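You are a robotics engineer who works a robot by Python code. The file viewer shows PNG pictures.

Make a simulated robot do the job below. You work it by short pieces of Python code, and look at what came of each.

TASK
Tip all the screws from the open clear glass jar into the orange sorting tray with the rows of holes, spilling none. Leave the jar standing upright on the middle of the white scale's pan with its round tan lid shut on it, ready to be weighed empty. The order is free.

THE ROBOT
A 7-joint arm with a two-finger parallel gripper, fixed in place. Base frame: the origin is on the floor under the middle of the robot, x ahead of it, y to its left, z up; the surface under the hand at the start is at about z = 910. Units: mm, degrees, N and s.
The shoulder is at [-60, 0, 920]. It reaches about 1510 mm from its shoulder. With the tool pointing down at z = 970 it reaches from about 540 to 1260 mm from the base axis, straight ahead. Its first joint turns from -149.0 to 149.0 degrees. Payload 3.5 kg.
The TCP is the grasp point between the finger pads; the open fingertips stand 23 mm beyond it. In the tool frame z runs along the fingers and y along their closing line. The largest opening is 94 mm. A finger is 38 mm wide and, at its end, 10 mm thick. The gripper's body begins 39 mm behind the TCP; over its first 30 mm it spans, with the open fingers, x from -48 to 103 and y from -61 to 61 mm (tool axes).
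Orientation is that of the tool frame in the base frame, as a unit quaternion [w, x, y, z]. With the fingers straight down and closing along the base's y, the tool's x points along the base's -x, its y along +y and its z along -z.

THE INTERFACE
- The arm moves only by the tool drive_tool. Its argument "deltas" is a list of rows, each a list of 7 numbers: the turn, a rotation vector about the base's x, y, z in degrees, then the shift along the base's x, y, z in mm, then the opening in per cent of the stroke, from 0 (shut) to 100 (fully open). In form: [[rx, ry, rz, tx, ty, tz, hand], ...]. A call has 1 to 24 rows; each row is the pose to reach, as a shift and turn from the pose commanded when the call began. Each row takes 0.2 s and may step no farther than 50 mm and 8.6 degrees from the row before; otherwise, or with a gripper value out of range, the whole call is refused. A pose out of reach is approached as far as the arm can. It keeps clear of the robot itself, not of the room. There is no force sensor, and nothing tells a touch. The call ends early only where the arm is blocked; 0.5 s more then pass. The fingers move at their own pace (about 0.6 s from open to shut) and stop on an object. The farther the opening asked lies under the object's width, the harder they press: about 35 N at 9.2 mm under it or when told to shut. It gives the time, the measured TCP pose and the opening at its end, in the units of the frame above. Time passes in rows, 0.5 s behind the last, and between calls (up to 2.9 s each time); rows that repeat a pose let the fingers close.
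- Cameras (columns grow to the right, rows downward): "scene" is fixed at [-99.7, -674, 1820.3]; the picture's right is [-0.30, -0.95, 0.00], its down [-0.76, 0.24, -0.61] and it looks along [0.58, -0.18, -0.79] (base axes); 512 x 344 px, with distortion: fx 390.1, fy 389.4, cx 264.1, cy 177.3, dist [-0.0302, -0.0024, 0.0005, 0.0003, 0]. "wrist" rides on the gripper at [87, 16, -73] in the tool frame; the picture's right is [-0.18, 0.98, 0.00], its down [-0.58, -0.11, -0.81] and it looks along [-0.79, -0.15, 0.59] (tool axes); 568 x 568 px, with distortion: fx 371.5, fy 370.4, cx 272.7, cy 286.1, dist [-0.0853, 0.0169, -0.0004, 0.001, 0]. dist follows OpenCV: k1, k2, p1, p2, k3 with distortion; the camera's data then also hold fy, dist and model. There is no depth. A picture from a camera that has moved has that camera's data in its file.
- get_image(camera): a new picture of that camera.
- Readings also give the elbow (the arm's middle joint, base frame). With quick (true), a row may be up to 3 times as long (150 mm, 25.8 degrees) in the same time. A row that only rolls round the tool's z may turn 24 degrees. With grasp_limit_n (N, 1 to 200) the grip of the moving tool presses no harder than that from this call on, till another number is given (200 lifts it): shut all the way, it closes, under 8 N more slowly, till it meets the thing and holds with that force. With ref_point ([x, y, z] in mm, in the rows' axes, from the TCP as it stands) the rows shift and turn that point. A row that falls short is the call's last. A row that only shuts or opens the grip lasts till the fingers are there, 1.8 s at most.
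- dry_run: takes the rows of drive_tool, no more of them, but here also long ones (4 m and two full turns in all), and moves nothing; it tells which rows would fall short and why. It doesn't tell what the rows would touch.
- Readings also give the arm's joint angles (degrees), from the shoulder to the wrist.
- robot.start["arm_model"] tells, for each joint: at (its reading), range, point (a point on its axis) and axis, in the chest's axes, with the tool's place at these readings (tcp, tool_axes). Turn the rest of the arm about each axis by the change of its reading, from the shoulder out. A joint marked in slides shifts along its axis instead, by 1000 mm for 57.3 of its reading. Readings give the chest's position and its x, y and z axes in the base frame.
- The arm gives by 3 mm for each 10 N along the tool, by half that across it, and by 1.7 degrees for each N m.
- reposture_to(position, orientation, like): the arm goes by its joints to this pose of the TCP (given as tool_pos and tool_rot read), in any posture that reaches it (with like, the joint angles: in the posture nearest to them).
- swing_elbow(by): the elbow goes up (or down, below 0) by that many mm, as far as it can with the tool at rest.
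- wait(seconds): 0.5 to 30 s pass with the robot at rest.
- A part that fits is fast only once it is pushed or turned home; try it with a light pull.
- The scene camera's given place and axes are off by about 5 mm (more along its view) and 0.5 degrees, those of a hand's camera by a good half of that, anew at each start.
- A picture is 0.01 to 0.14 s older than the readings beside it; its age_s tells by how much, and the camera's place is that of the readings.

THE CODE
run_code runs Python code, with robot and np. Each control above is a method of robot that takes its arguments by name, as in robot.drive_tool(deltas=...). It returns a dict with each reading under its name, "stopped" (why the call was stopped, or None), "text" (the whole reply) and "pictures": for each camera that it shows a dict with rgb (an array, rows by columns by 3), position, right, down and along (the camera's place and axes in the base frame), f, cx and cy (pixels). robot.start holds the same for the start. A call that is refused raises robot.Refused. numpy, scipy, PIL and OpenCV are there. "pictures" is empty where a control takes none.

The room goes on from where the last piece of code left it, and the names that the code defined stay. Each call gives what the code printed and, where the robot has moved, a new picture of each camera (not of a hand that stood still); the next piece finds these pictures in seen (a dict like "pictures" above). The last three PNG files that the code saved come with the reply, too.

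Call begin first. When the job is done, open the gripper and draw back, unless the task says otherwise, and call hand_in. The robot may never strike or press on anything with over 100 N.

Request:
begin()

```text
The code runs in /workdir/runs/start0.
t: 0.0
tool_pos: [815.9, -733.7, 1235.1]
tool_rot: [0.0, 0.001, 1.0, 0.001]
width: 93.9
joint angles: [39.8, 113.2, 19.8, 20.4, 0.0, -113.2, -39.8]
elbow: [747.0, -672.8, 1368.2]
chest position: [-60.1, -0.6, 918.1]
chest axes: [[1.0, -0.0004, 0.0002], [0.0004, 1.0, 0.001], [-0.0002, -0.001, 1.0]]
at 0 s; pictures: scene, wrist
```

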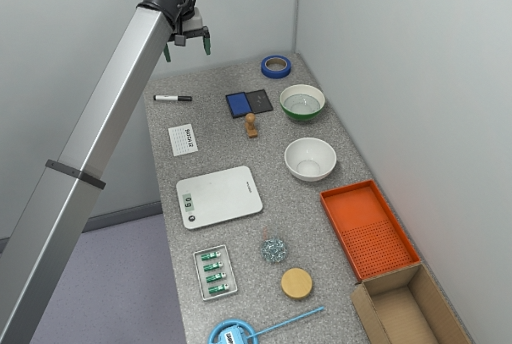

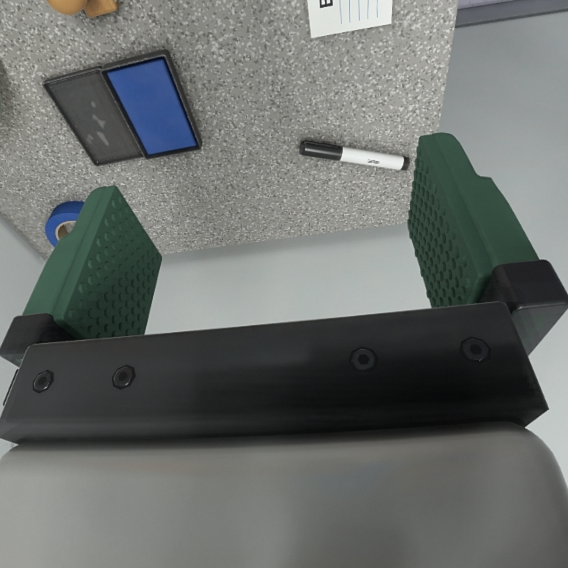

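```python
import numpy as np, cv2
from PIL import Image
s=robot.start
for k,v in s.items():
    if k not in('pictures',): print(k, v)
for c,p in s['pictures'].items():
    print(c,{k:v for k,v in p.items() if k!='rgb'})
im=s['pictures']['scene']['rgb']
Image.fromarray(im).crop((140,130,480,344)).resize((1360,856),Image.LANCZOS).save('a.png')
```

```text
stopped None
text t: 0.0
tool_pos: [815.9, -733.7, 1235.1]
tool_rot: [0.0, 0.001, 1.0, 0.001]
width: 93.9
joint angles: [39.8, 113.2, 19.8, 20.4, 0.0, -113.2, -39.8]
elbow: [747.0, -672.8, 1368.2]
chest position: [-60.1, -0.6, 918.1]
chest axes: [[1.0, -0.0004, 0.0002], [0.0004, 1.0, 0.001], [-0.0002, -0.001, 1.0]]
t 0.0
tool_pos [815.9, -733.7, 1235.1]
tool_rot [0.0, 0.001, 1.0, 0.001]
width 93.9
joint angles [39.8, 113.2, 19.8, 20.4, 0.0, -113.2, -39.8]
elbow [747.0, -672.8, 1368.2]
chest position [-60.1, -0.6, 918.1]
chest axes [[1.0, -0.0004, 0.0002], [0.0004, 1.0, 0.001], [-0.0002, -0.001, 1.0]]
arm_model {'at': [39.83, 113.16, 19.81, 20.44, 0.0, -113.16, -39.79], 'range': [[-147.0, 147.0], [38.0, 138.0], [0.0, 23.0], [0.0, 23.0], [-164.0, 164.0], [-115.0, 115.0], [-172.0, 172.0]], 'point': [[0.1, 0.8, -129.1], [0.1, 1.0, 0.9], [540.9, -449.7, 302.5], [806.9, -671.4, 450.8], [806.9, -671.4, 450.8], [877.5, -730.2, 490.2], [877.5, -730.3, 425.2]], 'axis': [[-0.0002, -0.001, -1.0], [-0.6405, -0.768, 0.0009], [0.7061, -0.5885, 0.3938], [0.7061, -0.5885, 0.3938], [0.7061, -0.5885, 0.3938], [-0.6405, -0.768, 0.0009], [-0.0001, -0.001, -1.0]], 'slides': [False, False, True, True, False, False, False], 'tcp': [877.5, -730.4, 318.2], 'tool_axes': [[-1.0, 0.0007, 0.0001], [0.0007, 1.0, -0.001], [-0.0001, -0.001, -1.0]]}
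scene {'position': array([ -99.7, -674. , 1820.3]), 'right': array([-0.297 , -0.9549,  0.    ]), 'down': array([-0.7561,  0.2352, -0.6107]), 'along': array([ 0.5832, -0.1814, -0.7918]), 'f': 390.1, 'cx': 264.1, 'cy': 177.3, 'fy': 389.4, 'dist': array([-0.0302, -0.0024,  0.0005,  0.0003,  0.    ]), 'model': 'radial', 'age_s': 0.027}
wrist {'position': array([ 731.4, -716.9, 1309.9]), 'right': array([0.1851, 0.9827, 0.0012]), 'down': array([ 0.5814, -0.1105,  0.806 ]), 'along': array([ 0.7923, -0.1485, -0.5918]), 'f': 371.5, 'cx': 272.7, 'cy': 286.1, 'fy': 370.4, 'dist': array([-0.0853,  0.0169, -0.0004,  0.001 ,  0.    ]), 'model': 'radial', 'age_s': 0.046}
at 0 s; pictures: a.png
```

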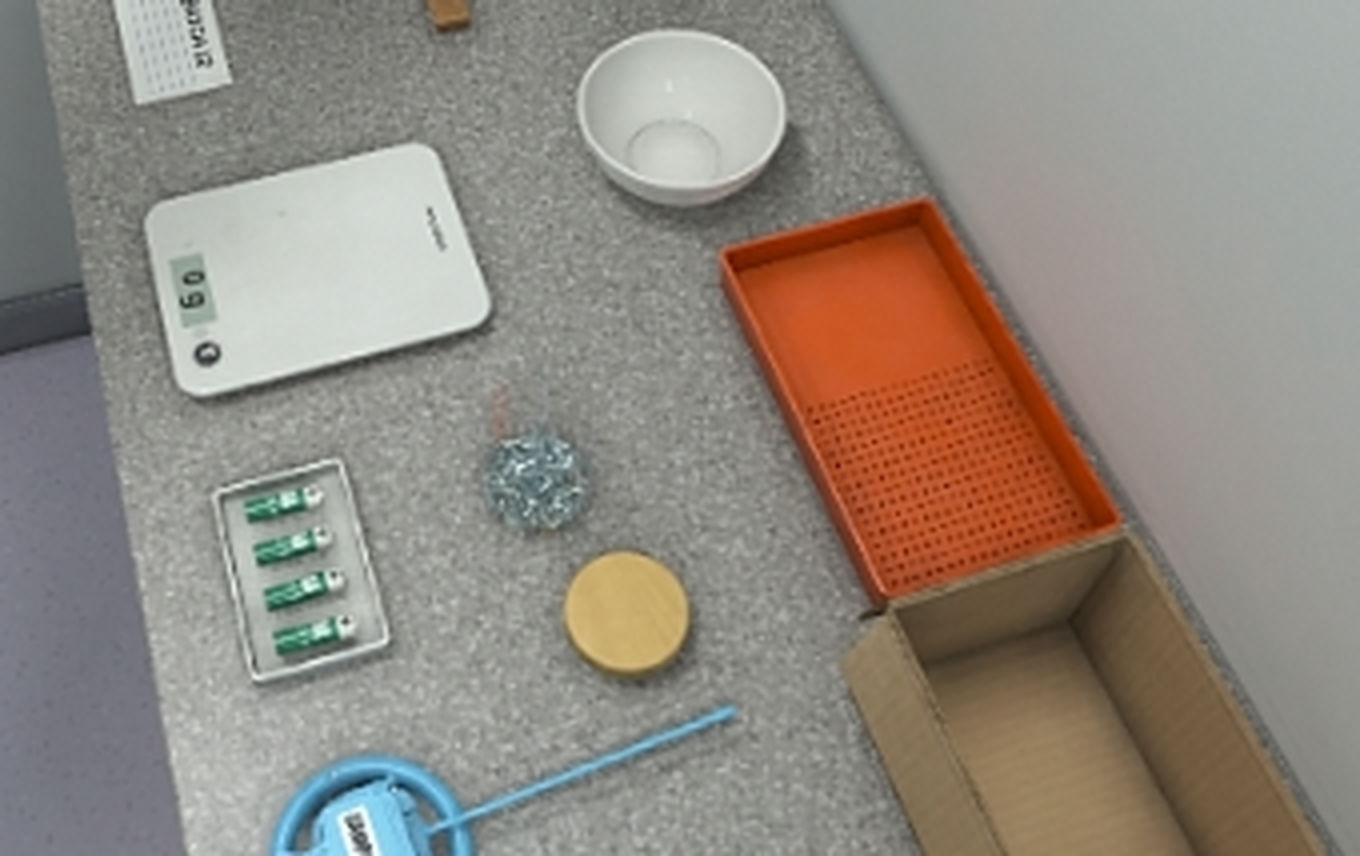

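```python
from scipy.spatial.transform import Rotation as Ro
def K(p): return np.array([[p['f'],0,p['cx']],[0,p.get('fy',p['f']),p['cy']],[0,0,1.]])
def Rc(p): return np.array([p['right'],p['down'],p['along']],float)
def ray(p,u,v):
    n=cv2.undistortPoints(np.array([[[u,v]]],float),K(p),np.array(p['dist'],float))[0,0]
    d=Rc(p).T@np.array([n[0],n[1],1.]); return d/np.linalg.norm(d)
def onz(p,u,v,z):
    d=ray(p,u,v); o=np.array(p['position'],float); return o+d*(z-o[2])/d[2]
def proj(p,P):
    P=np.atleast_2d(np.array(P,float))
    X=(P-np.array(p['position']))@Rc(p).T
    return cv2.projectPoints(X,np.zeros(3),np.zeros(3),K(p),np.array(p['dist'],float))[0][:,0]
def tri(obs):
    A=np.zeros((3,3));b=np.zeros(3)
    for p,u,v in obs:
        d=ray(p,u,v);M=np.eye(3)-np.outer(d,d);A+=M;b+=M@np.array(p['position'])
    X=np.linalg.solve(A,b)
    return X,[np.round(proj(p,X)[0]-[u,v],1) for p,u,v in obs]
def crop(p,box,sc,name):
    im=Image.fromarray(p['rgb']).crop(box); im.resize((im.width*sc,im.height*sc),Image.LANCZOS).save(name)
np.set_printoptions(precision=1,suppress=True)
S0=s['pictures']['scene']
def c(u,v): return (140+u/4,130+v/4)
for n,(u,v,z) in dict(screws=(538,482,920),lid=(627,612,925),sc1=(145,205,925),sc2=(425,140,925),sc3=(497,320,925),sc4=(190,400,925),t1=(722,250,940),t2=(930,200,940),t3=(1118,525,940),t4=(880,602,940),bowl=(682,110,970),b1=(890,605,1000),b2=(1125,535,1000),rod=(735,712,915),rod0=(430,830,915),bt=(340,460,920),bt2=(388,642,920)).items():
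    print(n,onz(S0,*c(u,v),z))
crop(S0,(240,200,330,310),10,'a.png')
```

```text
screws [ 330.3 -835.5  920. ]
lid [ 229.9 -858.6  925. ]
sc1 [ 621.2 -633.2  925. ]
sc2 [ 619.6 -842.2  925. ]
sc3 [ 452.1 -846.   925. ]
sc4 [ 452.2 -634.8  925. ]
t1 [  451.5 -1008.9   940. ]
t2 [  448.  -1166.9   940. ]
t3 [  186.3 -1162.7   940. ]
t4 [  185.3 -1001.    940. ]
bowl [  555.7 -1017.1   970. ]
b1 [ 162.6 -983.2 1000. ]
b2 [  160.2 -1129.9  1000. ]
rod [ 157.1 -899.7  915. ]
rod0 [ 146.  -711.5  915. ]
bt [ 382.9 -718.8  920. ]
bt2 [ 256.4 -717.   920. ]
at 0 s; pictures: a.png
```

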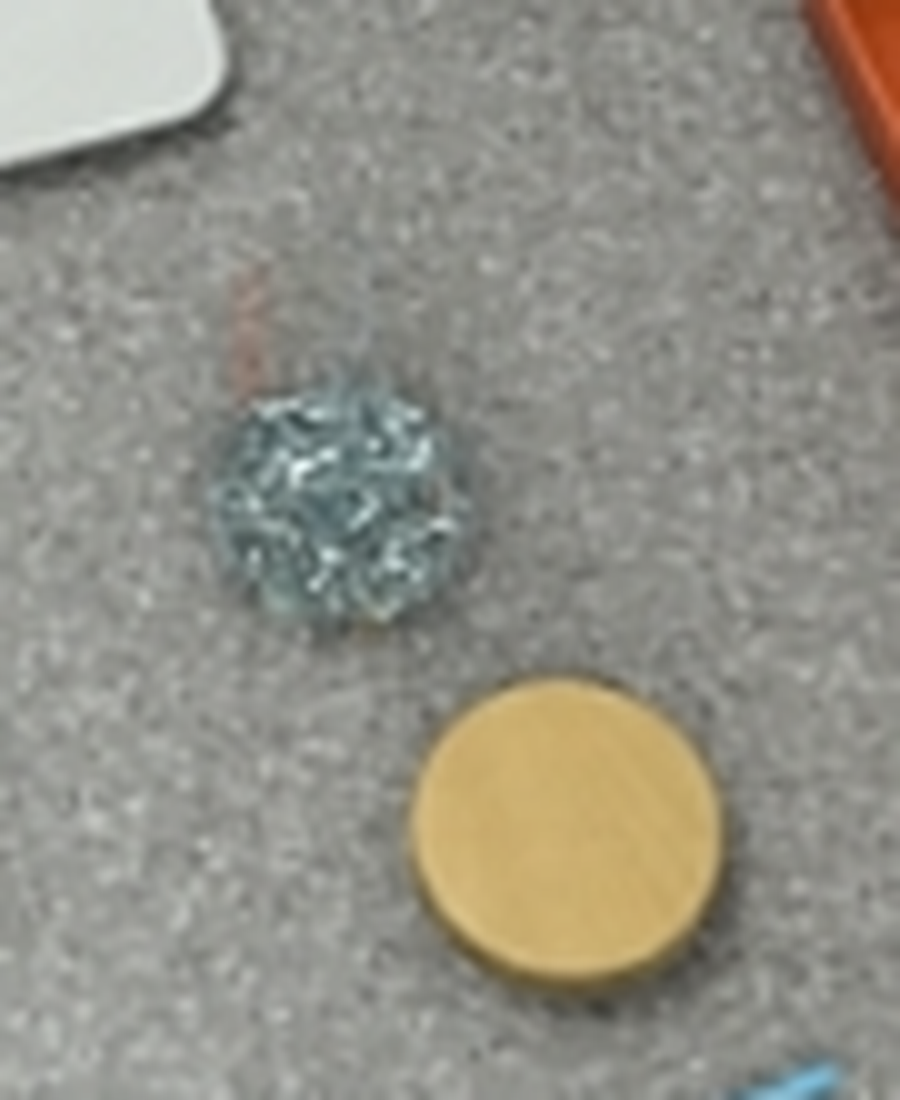

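```python
from scipy.spatial.transform import Slerp
def q2R(q): return Ro.from_quat([q[1],q[2],q[3],q[0]])
def R2q(R): q=R.as_quat(); return [q[3],q[0],q[1],q[2]]
class St: pass
st=St(); st.p=np.array(s['tool_pos'],float); st.R=q2R(s['tool_rot']); st.g=100; st.last=s
def rows_for(wps,step=30,astep=6,p0=None,R0=None):
    p0=st.p if p0 is None else p0; R0=st.R if R0 is None else R0
    out=[];pp,RR=p0,R0
    for (p,R) in wps:
        p=np.array(p,float)
        n=int(max(1,np.ceil(np.linalg.norm(p-pp)/step),np.ceil(np.degrees((R*RR.inv()).magnitude())/astep)))
        rv=(R*RR.inv()).as_rotvec()
        for i in range(1,n+1):
            out.append((pp+(p-pp)*i/n,Ro.from_rotvec(rv*i/n)*RR))
        pp,RR=p,R
    return out
def todelta(poses,g):
    return [[*map(float,(R*st.R.inv()).as_rotvec(degrees=True)),*map(float,p-st.p),float(g)] for p,R in poses]
def report(r):
    Rm=q2R(r['tool_rot'])
    print('t',r['t'],'pos',r['tool_pos'],'err',np.array(r['tool_pos'])-st.p,'rerr',np.round((Rm*st.R.inv()).as_rotvec(degrees=True),1),'w',r['width'],'J',r['joint angles'],'stopped',r['stopped'])
def run(poses,g=None,quiet=False,**kw):
    if g is not None: st.g=g
    for i in range(0,len(poses),24):
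        ch=poses[i:i+24]
        r=robot.drive_tool(deltas=todelta(ch,st.g),**kw)
        st.last=r
        st.p,st.R=np.array(ch[-1][0],float),ch[-1][1]
        if r['stopped'] or np.linalg.norm(np.array(r['tool_pos'])-st.p)>15:
            report(r); print(r['text'])
            st.p=np.array(r['tool_pos'],float); st.R=q2R(r['tool_rot'])
            raise RuntimeError('stopped')
    if not quiet: report(r)
    return r
def go(p=None,R=None,g=None,step=30,astep=6,**kw):
    p=st.p if p is None else p; R=st.R if R is None else R
    return run(rows_for([(p,R)],step,astep),g,**kw)
def grip(g,n=1,**kw): return run([(st.p,st.R)]*n,g,**kw)
def dry(wps):
    r=robot.dry_run(deltas=todelta([(np.array(p,float),R) for p,R in wps],st.g)); print(r['text']); return r
def pic(c='wrist'):
    return robot.get_image(camera=c)['pictures'][c]
def ori(az,pitch,roll=0):
    # tool z points to azimuth az, pitched down by pitch; camera side (+x) up/ahead when roll=0
    a,t=np.radians(az),np.radians(pitch)
    z=np.array([np.cos(a)*np.cos(t),np.sin(a)*np.cos(t),-np.sin(t)])
    x=np.array([np.cos(a)*np.sin(t),np.sin(a)*np.sin(t),np.cos(t)])
    return Ro.from_matrix(np.array([x,np.cross(z,x),z]).T)*Ro.from_euler('z',roll,degrees=True)
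print(R2q(ori(180,90)))
dry([((500,-780,1180),ori(180,90)),((250,-835,1130),ori(180,90))])
```

```text
[np.float64(-3.061616997868383e-17), np.float64(6.123233995736766e-17), np.float64(1.0), np.float64(1.874699728327322e-33)]
every row is in reach
at 0 s; pictures: scene, wrist
```

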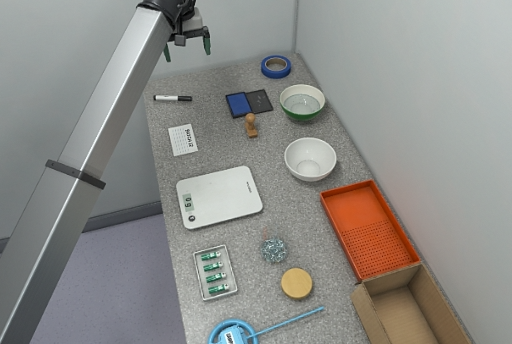

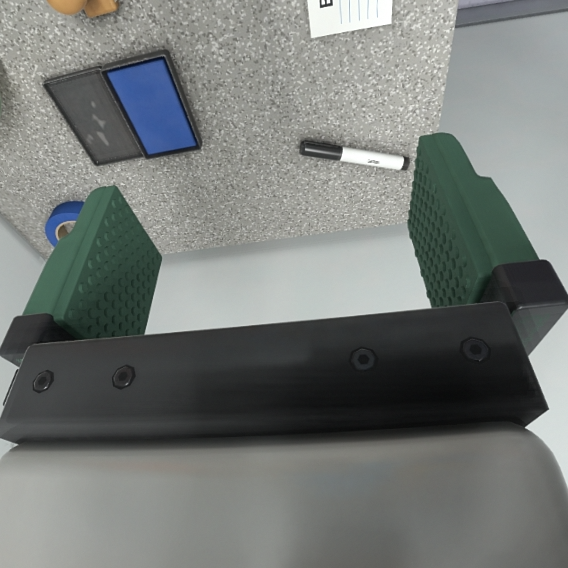

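```python
r=go((440,-760,1150),ori(180,90)); W1=pic(); Image.fromarray(W1['rgb']).save('a.png')
r=go((270,-835,1120),ori(180,90)); W2=pic()
```

```text
t 3.7 pos [441.2, -757.6, 1151.5] err [1.2 2.4 1.5] rerr [ 0.1 -0.  -0.1] w 93.9 J [56.4, 114.0, 12.7, 13.3, 0.0, -114.1, -56.4] stopped None
t 5.6 pos [273.6, -833.4, 1123.2] err [3.6 1.6 3.2] rerr [ 0.1 -0.1  0. ] w 93.9 J [68.2, 112.7, 12.1, 12.6, 0.1, -112.8, -68.1] stopped None
at 6 s; pictures: scene, wrist, a.png
```

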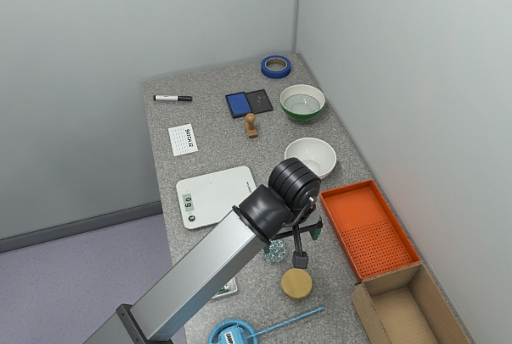

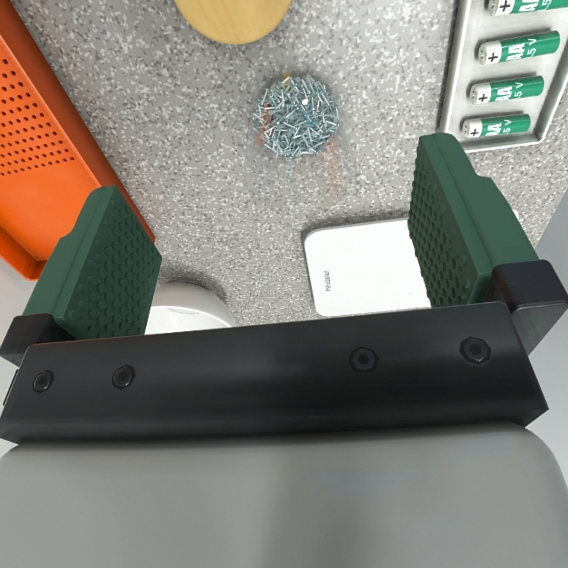

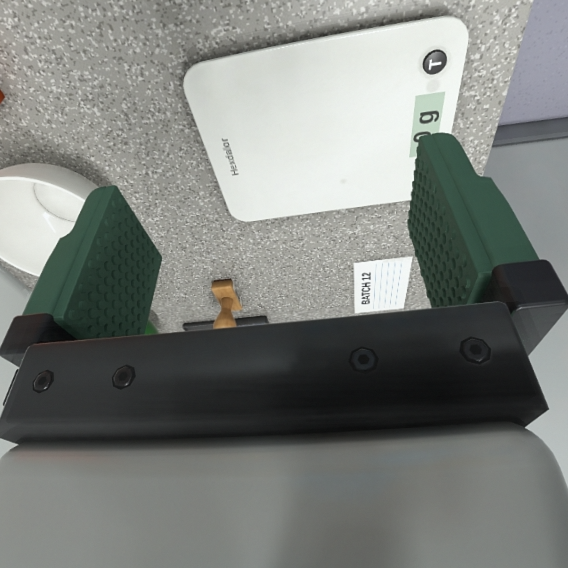

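```python
r=robot.wait(seconds=0.5); report(r)
W2=pic(); crop(W2,(200,40,400,240),5,'a.png')
print({k:v for k,v in W2.items() if k!='rgb'})
```

```text
t 6.1 pos [273.1, -833.6, 1123.6] err [3.1 1.4 3.6] rerr [ 0.1 -0.  -0.1] w 93.9 J [68.2, 112.8, 12.1, 12.6, 0.0, -112.8, -68.1] stopped None
{'position': array([ 185.5, -816.7, 1196.1]), 'right': array([0.2, 1. , 0. ]), 'down': array([ 0.6, -0.1,  0.8]), 'along': array([ 0.8, -0.1, -0.6]), 'f': 371.5, 'cx': 272.7, 'cy': 286.1, 'fy': 370.4, 'dist': array([-0.1,  0. , -0. ,  0. ,  0. ]), 'model': 'radial', 'age_s': 0.02}
at 6 s; pictures: scene, wrist, a.png
```

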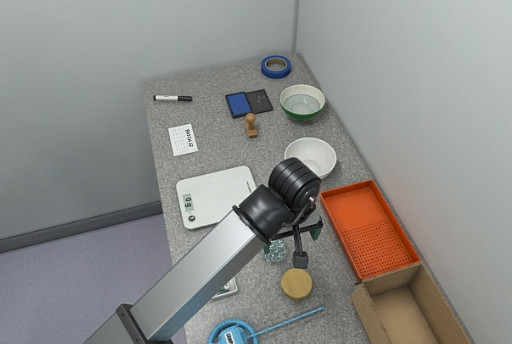

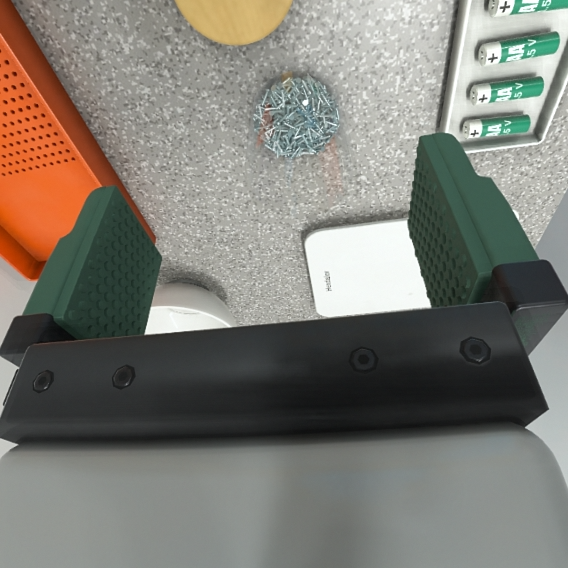

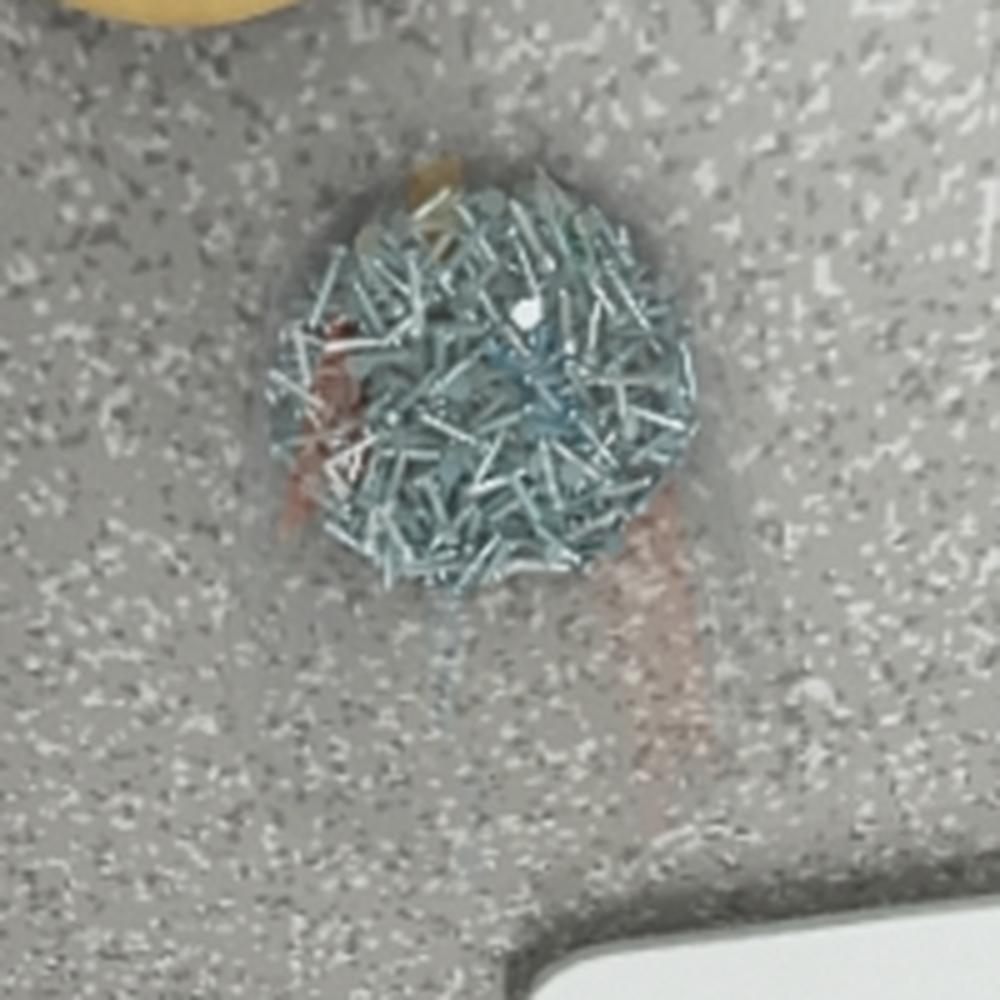

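```python
wps=[((320,-700,1120),ori(-90,75,180)),((320,-700,1050),ori(-90,60,180))]
dry(wps)
```

```text
every row is in reach
at 6 s; pictures: scene, wrist
```

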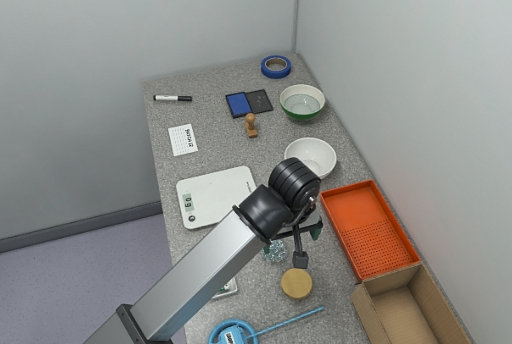

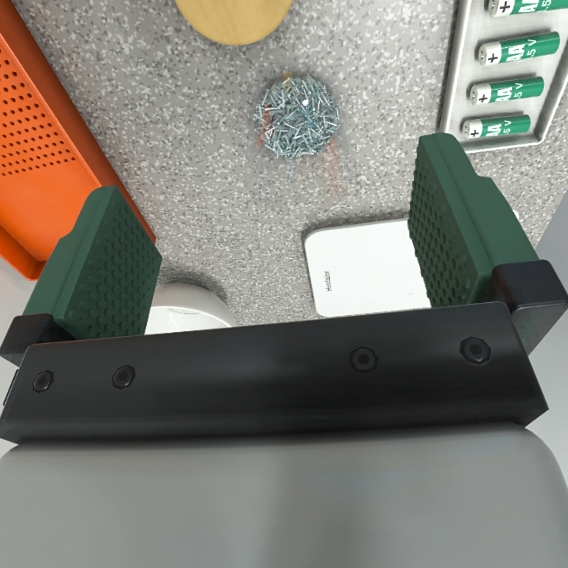

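```python
r=run(rows_for(wps)); robot.wait(seconds=0.5); W3=pic()
def up(p,name,sc=2,box=None):
    im=Image.fromarray(p['rgb'])
    if box: im=im.crop(box)
    im.resize((im.width*sc,im.height*sc),Image.LANCZOS).rotate(180).save(name)
up(W3,'a.png',3,(100,0,460,330))
```

```text
t 10.4 pos [321.4, -696.6, 1052.5] err [1.4 3.4 2.5] rerr [ 0.3  0.1 -0.1] w 93.9 J [58.0, 111.4, 6.5, 6.9, -15.4, -85.6, 29.9] stopped None
at 11 s; pictures: scene, wrist, a.png
```

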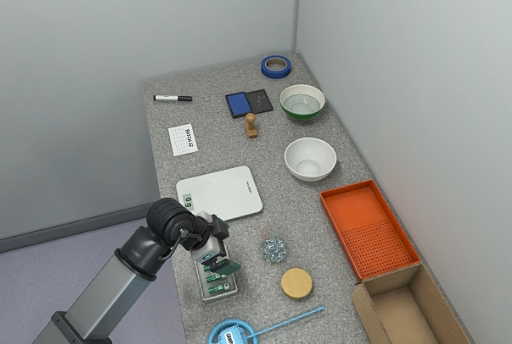

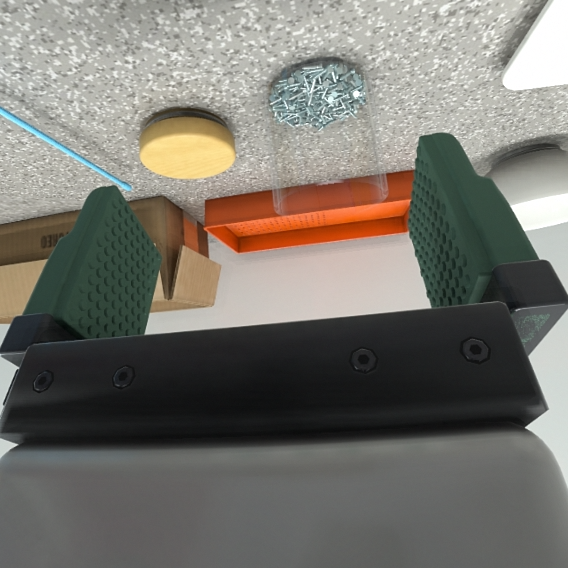

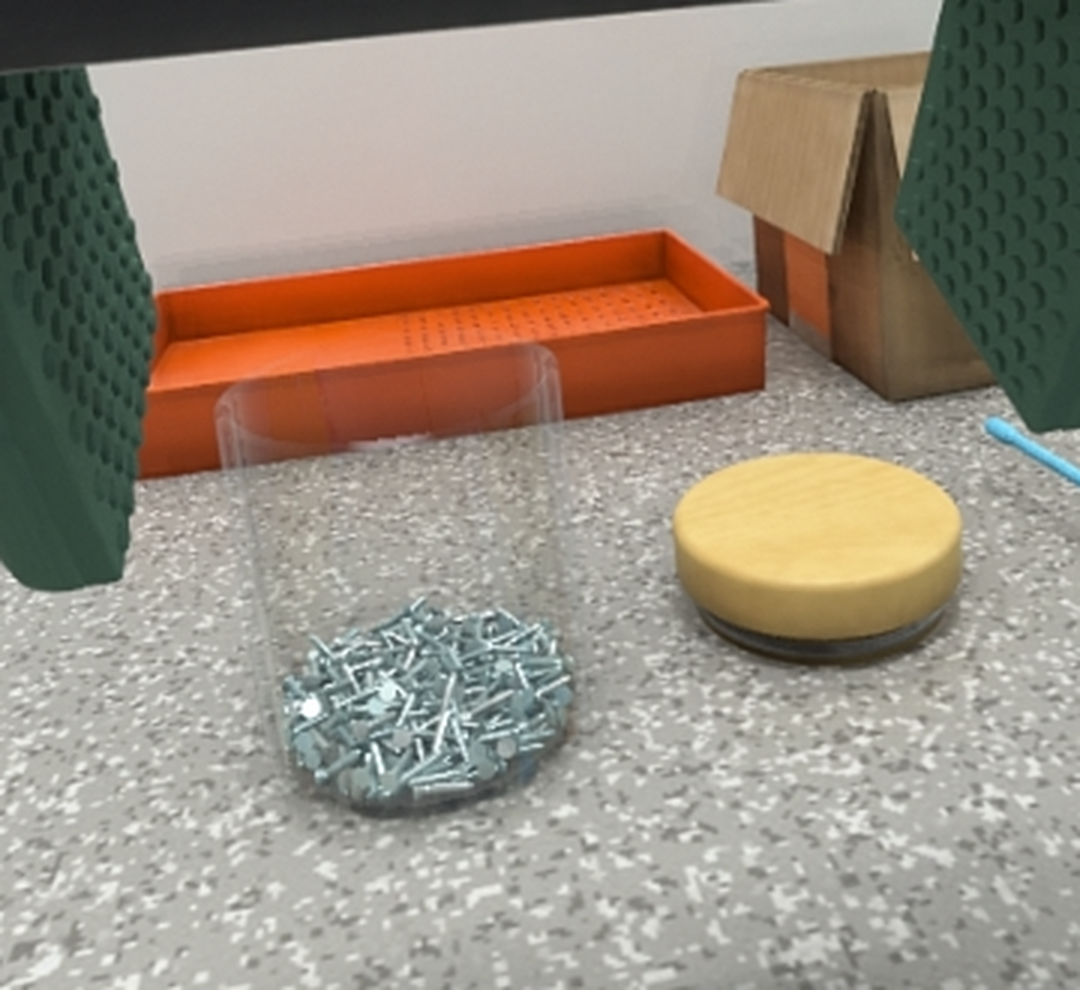

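```python
def fromup(u,v,sc,box): # pixel of 180-rotated crop -> original pixel
    return box[2]-u/sc-0.5+0.5/sc*0, box[3]-v/sc-0.5
def view():
    robot.wait(seconds=0.5); return pic()
go((300,-720,1005),ori(-90,60,180)); W4=view(); up(W4,'a.png',3,(100,0,460,330))
```

```text
t 11.8 pos [301.2, -718.3, 1007.4] err [1.2 1.7 2.4] rerr [ 0.3 -0.1 -0.1] w 93.9 J [60.2, 108.1, 6.2, 6.7, -14.5, -81.9, 28.7] stopped None
at 12 s; pictures: scene, wrist, a.png
```

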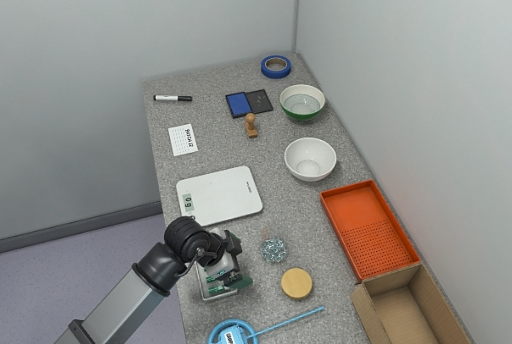

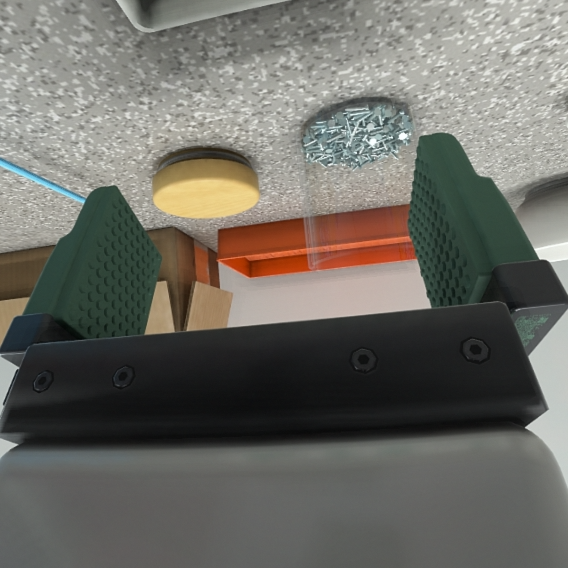

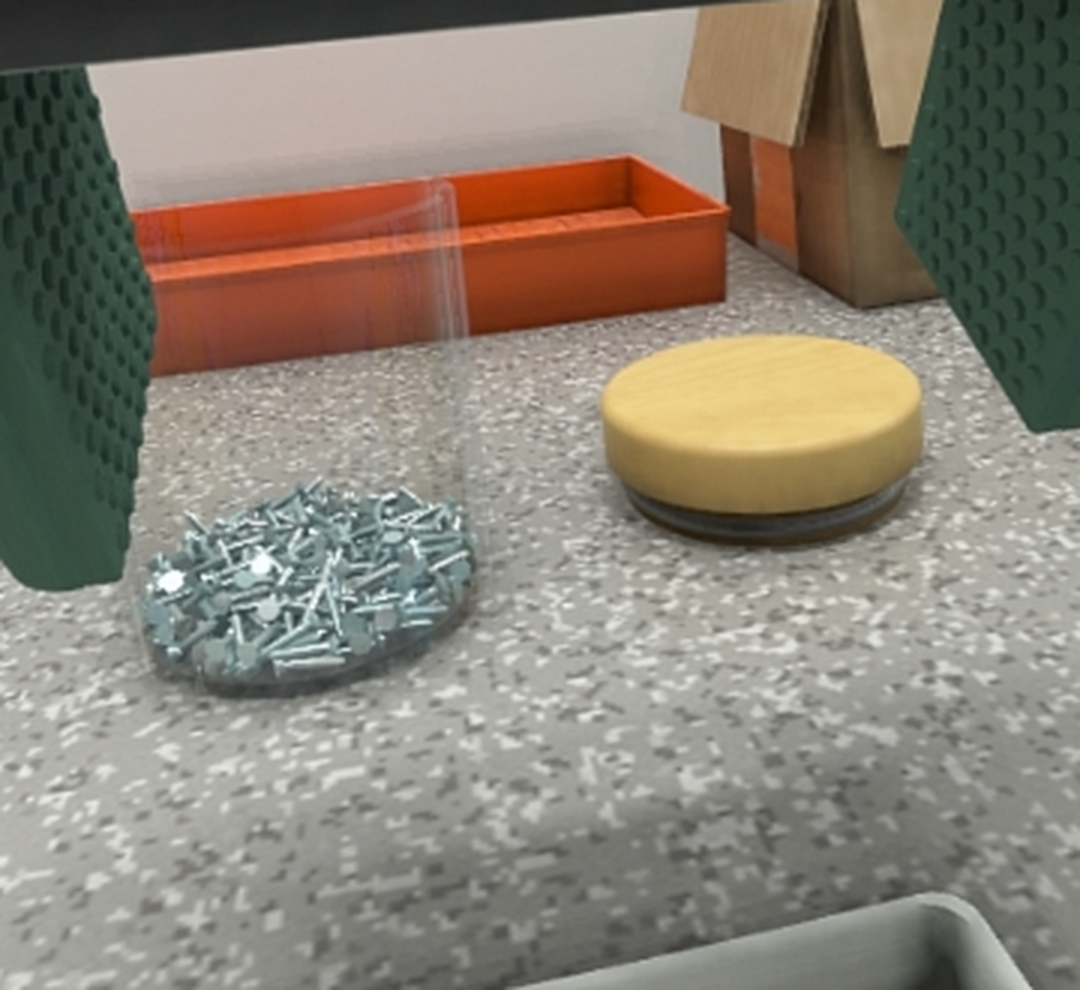

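```python
go((340,-730,1015),ori(-90,60,180)); W5=view(); up(W5,'a.png',3,(100,0,460,330))
go((300,-760,1110),ori(-90,75,180),quiet=True); go((280,-900,1120),ori(-90,85,180)); W6=view(); up(W6,'b.png',2,(0,0,568,350))
```

```text
t 13.0 pos [340.9, -727.8, 1017.7] err [0.9 2.2 2.7] rerr [ 0.3 -0.1 -0.2] w 93.9 J [57.9, 108.2, 7.1, 7.6, -15.6, -82.7, 30.8] stopped None
t 16.5 pos [281.4, -899.0, 1123.2] err [1.4 1.  3.2] rerr [0.1 0.  0.1] w 93.9 J [68.9, 111.7, 13.5, 13.9, -1.8, -107.0, 20.4] stopped None
at 17 s; pictures: scene, wrist, a.png, b.png
```

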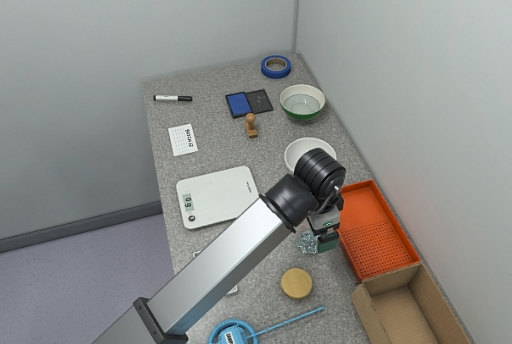

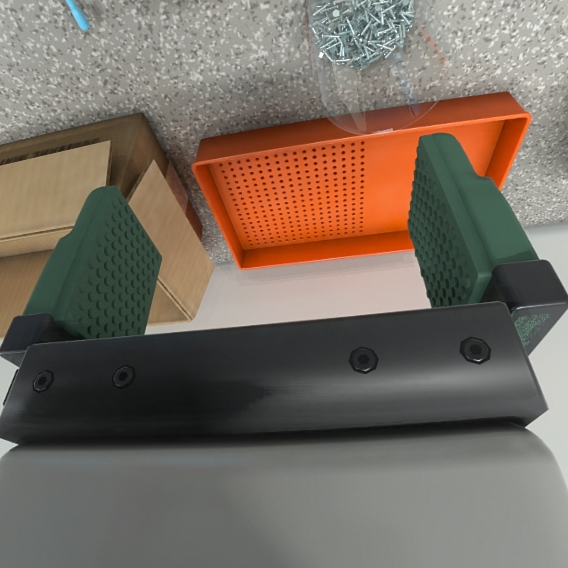

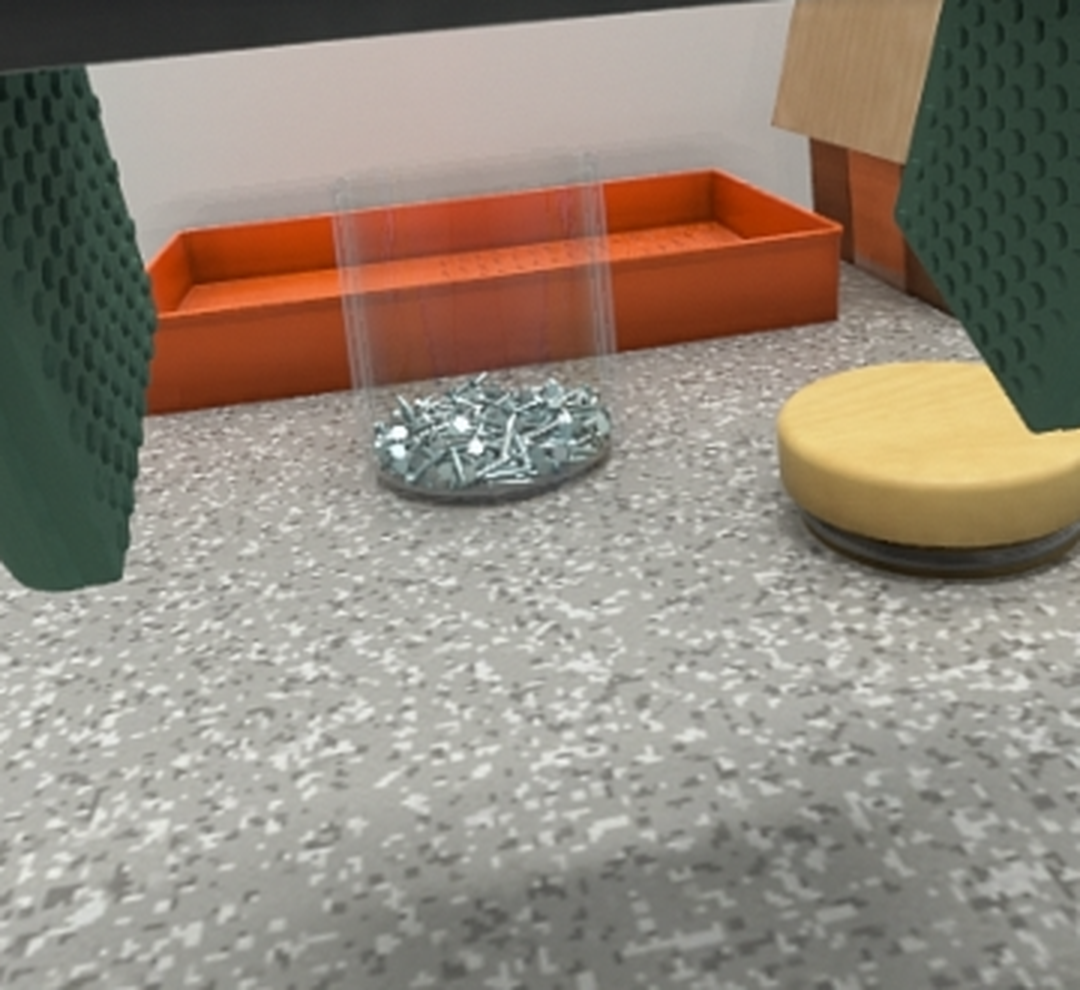

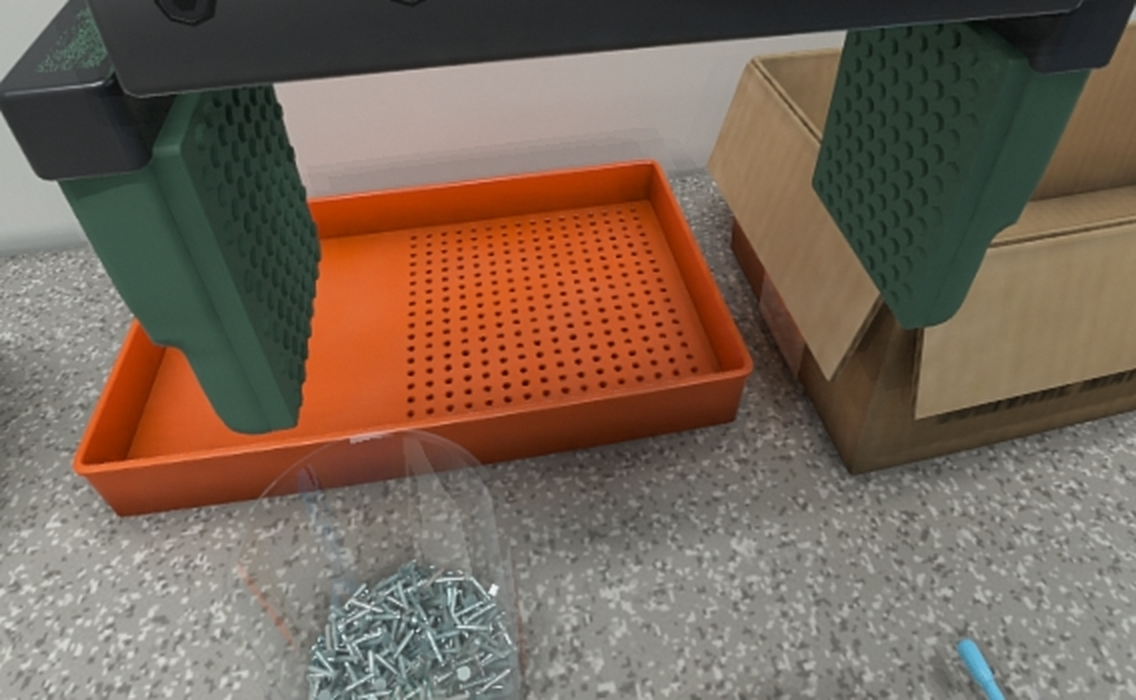

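```python
B=(100,0,460,330)
def U(u,v,sc=3,box=B): return (box[2]-u/sc-0.5, box[3]-v/sc-0.5)
B6=(0,0,568,350)
S1=seen['scene']
crop(S1,(260,200,350,310),10,'a.png')
print('old screws',tri([(S0,274.2,250.2),(W2,296,116),(W3,*U(428,700)),(W4,*U(310,580))]))
print('new screws',tri([(S1,308,243),(W5,*U(492,432)),(W6,*U(412,655,2,B6))]))
print('tray near right top',tri([(W3,*U(767,303)),(W4,*U(730,209)),(W5,*U(843,229)),(W6,*U(752,370,2,B6)),(S0,*c(878,603))]))
print('tray far right top',tri([(W3,*U(667,231)),(W4,*U(631,156)),(W5,*U(716,169)),(W6,*U(657,160,2,B6)),(S0,*c(1120,525))]))
print('tray near left top',tri([(W6,*U(74,470,2,B6)),(S0,*c(720,250))]))
print('tray far left top',tri([(W5,*U(182,231)),(W3,*U(158,293)),(S0,*c(930,198))]))
print('tray near right bottom',tri([(W3,*U(765,388)),(W4,*U(725,300)),(W5,*U(837,319)),(W6,*U(735,421,2,B6))]))
print('tray floor far right',tri([(W3,*U(667,277)),(W5,*U(714,222)),(W6,*U(648,200,2,B6))]))
print('box corner bottom',tri([(W3,*U(890,400)),(W4,*U(860,308)),(W6,*U(853,473,2,B6))]))
print('box flap corner',tri([(W3,*U(717,192)),(W4,*U(682,111)),(W5,*U(772,124)),(W6,*U(707,168,2,B6))]))
print('box flap corner2',tri([(W3,*U(836,254)),(W4,*U(798,146)),(W6,*U(830,380,2,B6))]))
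print('box top far',tri([(W3,*U(742,72)),(W6,*U(750,60,2,B6))]))
print('rod',tri([(W3,*U(990,425)),(W6,*U(965,645,2,B6)),(S0,*c(735,712))]))
```

```text
old screws (array([ 343.4, -832.1,  908.5]), [array([-2.6, -1.7]), array([-7.1,  0. ]), array([-2.3, -0.7]), array([-5.2, -0.5])])
new screws (array([ 336.7, -928.3,  910.8]), [array([-0.7, -2.5]), array([-3. , -3.1]), array([-5.6,  2.7])])
tray near right top (array([  193.7, -1002.5,   940.3]), [array([-2.4, -1.9]), array([-2.1, -0.8]), array([-1.7, -1.6]), array([-1.5,  3.5]), array([-0.4, -3.7])])
tray far right top (array([  193.2, -1166.5,   939.4]), [array([-1.3, -0.5]), array([-2.1, -0.5]), array([-0.9, -1.6]), array([0.1, 2. ]), array([-0.6, -2.8])])
tray near left top (array([  474.6, -1017.5,   915.3]), [array([-8.2, -0.7]), array([-0.8, -2. ])])
tray far left top (array([  461.1, -1169.9,   939.3]), [array([-2.5, -1.8]), array([-3.5, -0.5]), array([-1.2, -3.1])])
tray near right bottom (array([ 201.3, -998.6,  908.6]), [array([ 0.2, -0.4]), array([-0.3,  0.8]), array([-0.3, -0.4]), array([0.6, 0.1])])
tray floor far right (array([  201.5, -1152.1,   918.1]), [array([ 0.4, -0.5]), array([-0.2,  0.4]), array([-0.2,  0.1])])
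box corner bottom (array([ 163. , -963.1,  909.5]), [array([-0.6, -0.7]), array([-0.2,  0.9]), array([1.1, 0.1])])
box flap corner (array([  183.4, -1106.3,   969.7]), [array([ 0.1, -0.6]), array([-0. ,  1.1]), array([-0.2, -0.6]), array([0.2, 0.2])])
box flap corner2 (array([ 181.2, -966.4,  968.7]), [array([ 0.3, -0.5]), array([-0.1,  0.4]), array([-0.4,  0.2])])
box top far (array([  164.4, -1109.8,  1028.2]), [array([-0.1,  0.1]), array([ 0.3, -0. ])])
rod (array([ 158.3, -894.7,  922.1]), [array([-2.9, -3.1]), array([ 1.5, 10.6]), array([-1.8, -0.9])])
at 17 s; pictures: a.png
```

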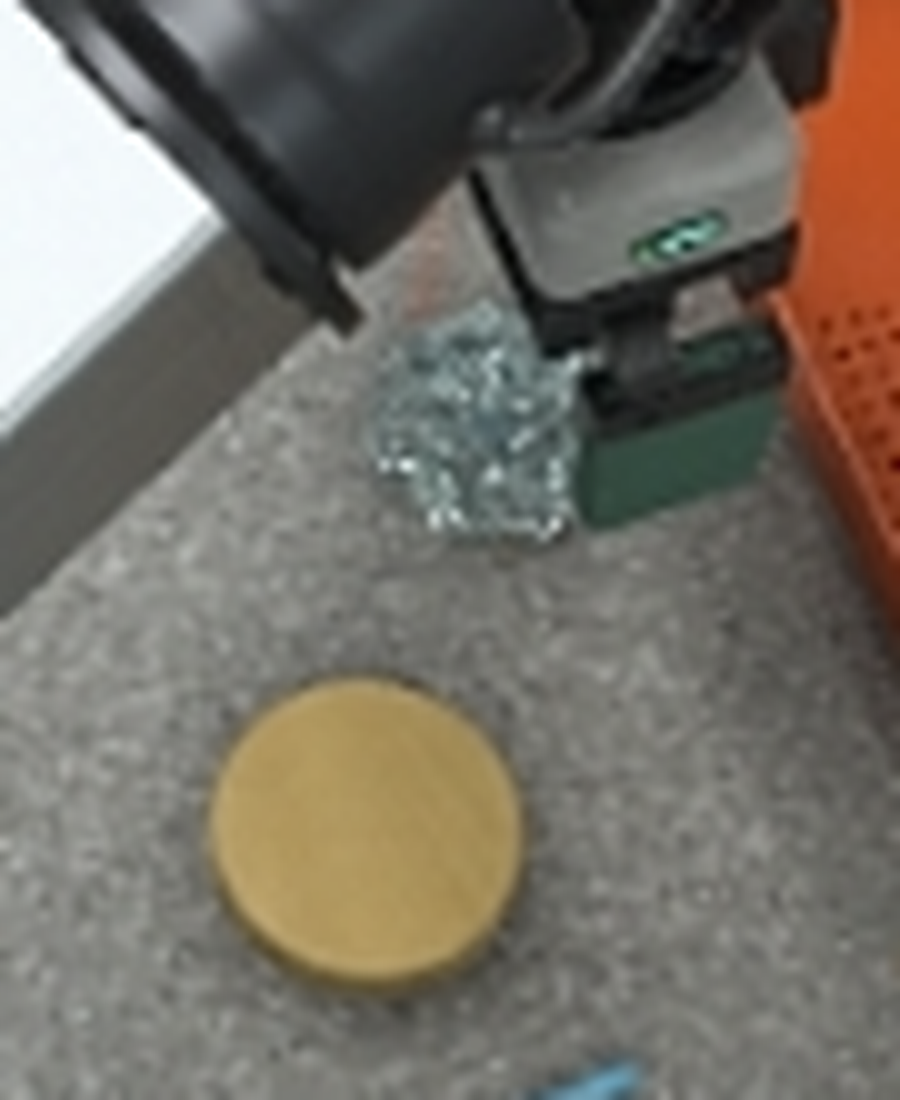

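```python
from scipy.optimize import least_squares
def circ(cx,cy,z,r,n=360):
    t=np.linspace(0,2*np.pi,n,endpoint=False); return np.c_[cx+r*np.cos(t),cy+r*np.sin(t),np.full(n,z)]
def dist_curve(p,P,uv):
    q=proj(p,P); a=q; b=np.roll(q,-1,0); uv=np.array(uv,float)
    d=b-a; t=np.clip(((uv-a)*d).sum(1)/(d*d).sum(1),0,1); e=uv-(a+t[:,None]*d); n=np.linalg.norm(e,axis=1); i=n.argmin()
    return n[i]*np.sign(d[i,0]*e[i,1]-d[i,1]*e[i,0])
def sil(p,cx,cy,r,uv): # distance of ray to vertical axis minus r (mm)
    d=ray(p,*uv)[:2]; d/=np.linalg.norm(d); o=np.array(p['position'][:2]); e=np.array([cx,cy])-o
    return abs(d[0]*e[1]-d[1]*e[0])-r
def f(x):
    ox,oy,nx,ny,r,zt=x; res=[]
    for uv in [(216,420),(221,465),(557,370),(564,415)]: res.append(2*sil(W3,ox,oy,r,U(*uv)))
    for uv in [(454,200),(468,325)]: res.append(2*sil(W4,ox,oy,r,U(*uv)))
    for uv in [(333,215),(352,385),(599,180),(616,345)]: res.append(2*sil(W5,nx,ny,r,U(*uv)))
    for uv in [(260,377),(400,349),(500,342),(340,445),(480,422)]: res.append(dist_curve(W3,circ(ox,oy,zt,r-1.5),U(*uv)))
    for uv in [(400,432),(310,457),(470,460),(495,510),(260,497)]: res.append(dist_curve(W6,circ(nx,ny,zt,r-1),U(*uv,2,B6)))
    return res
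o=least_squares(f,[338,-832,335,-928,37,995]); print(o.x,np.round(o.fun,1)); JAR=o.x
def overlay(p,curves,name,sc=3,box=B,rot=True):
    im=cv2.resize(p['rgb'][box[1]:box[3],box[0]:box[2]],None,fx=sc,fy=sc,interpolation=cv2.INTER_CUBIC)
    for P in curves:
        q=(proj(p,P)-box[:2]+0.5)*sc
        for u,v in q:
            if abs(u)<1e4 and abs(v)<1e4: cv2.circle(im,(int(u),int(v)),1,(255,0,255),-1)
    Image.fromarray(im[::-1,::-1] if rot else im).save(name)
def lidmask(p):
    hsv=cv2.cvtColor(p['rgb'],cv2.COLOR_RGB2HSV); return ((hsv[...,0]>16)&(hsv[...,0]<30)&(hsv[...,1]>80)&(hsv[...,2]>110))
def f2(x):
    cx,cy,r,zt,zb,rp,z0=x;res=[]
    for uv in [(675,540),(962,540)]: res.append(2*sil(W3,cx,cy,r,U(*uv)))
    for uv in [(603,430),(922,420)]: res.append(2*sil(W4,cx,cy,r,U(*uv)))
    res.append(2*sil(W5,cx,cy,r,U(779,450)))
    for p,l in [(W3,[(820,453),(740,465),(900,465)]),(W4,[(780,335),(680,347),(860,347)]),(W5,[(930,362),(840,374)])]:
        for uv in l: res.append(dist_curve(p,circ(cx,cy,zt,r-1),U(*uv)))
    for p,l in [(W3,[(820,638),(740,623),(900,626)]),(W4,[(770,513),(680,503),(860,499)]),(W5,[(960,546),(850,529)])]:
        for uv in l: res.append(dist_curve(p,circ(cx,cy,zb,r-0.3),U(*uv)))
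    for p,l in [(W3,[(825,663),(740,647),(900,650)]),(W4,[(775,543),(680,532),(860,528)]),(W5,[(960,577),(850,558)])]:
        for uv in l: res.append(dist_curve(p,circ(cx,cy,z0,rp),U(*uv)))
    return res
o=least_squares(f2,[235,-858,38,935,920,34,910]); print(o.x,np.round(o.fun,1)); LID=o.x
ox,oy,nx,ny,rj,zt=JAR
lc=[circ(LID[0],LID[1],LID[3],LID[2],90),circ(LID[0],LID[1],LID[4],LID[2],90),circ(LID[0],LID[1],LID[6],LID[5],90)]
overlay(W3,[circ(ox,oy,zt,rj,90),circ(ox,oy,909,rj,90)]+lc,'a.png')
overlay(W5,[circ(nx,ny,zt,rj,90),circ(nx,ny,909,rj,90)]+lc,'b.png')
overlay(W2,[circ(ox,oy,zt,rj,90),circ(ox,oy,909,rj,90)]+lc,'c.png')
```

```text
[ 344.7 -821.5  339.7 -921.    36.9  992.9] [-0.4  0.3 -0.   1.1 -0.6 -0.4 -0.6  0.6  0.7  1.9 -0.5 -3.8 -1.  -2.2
 -1.   0.1  0.  -0.1 -1.6  1.6]
[ 238.4 -851.6   37.7  930.9  916.7   33.4  907.2] [-0.3  0.5  1.7 -0.9 -0.7  0.3 -0.3  0.5 -0.4 -0.6 -1.3  1.1  0.8 -0.
 -0.6 -0.1  1.3  0.8  1.4 -1.3 -1.7 -0.2  0.   0.1  0.6  0.9  1.  -1.4
 -1.1]
at 17 s; pictures: a.png, b.png, c.png
```

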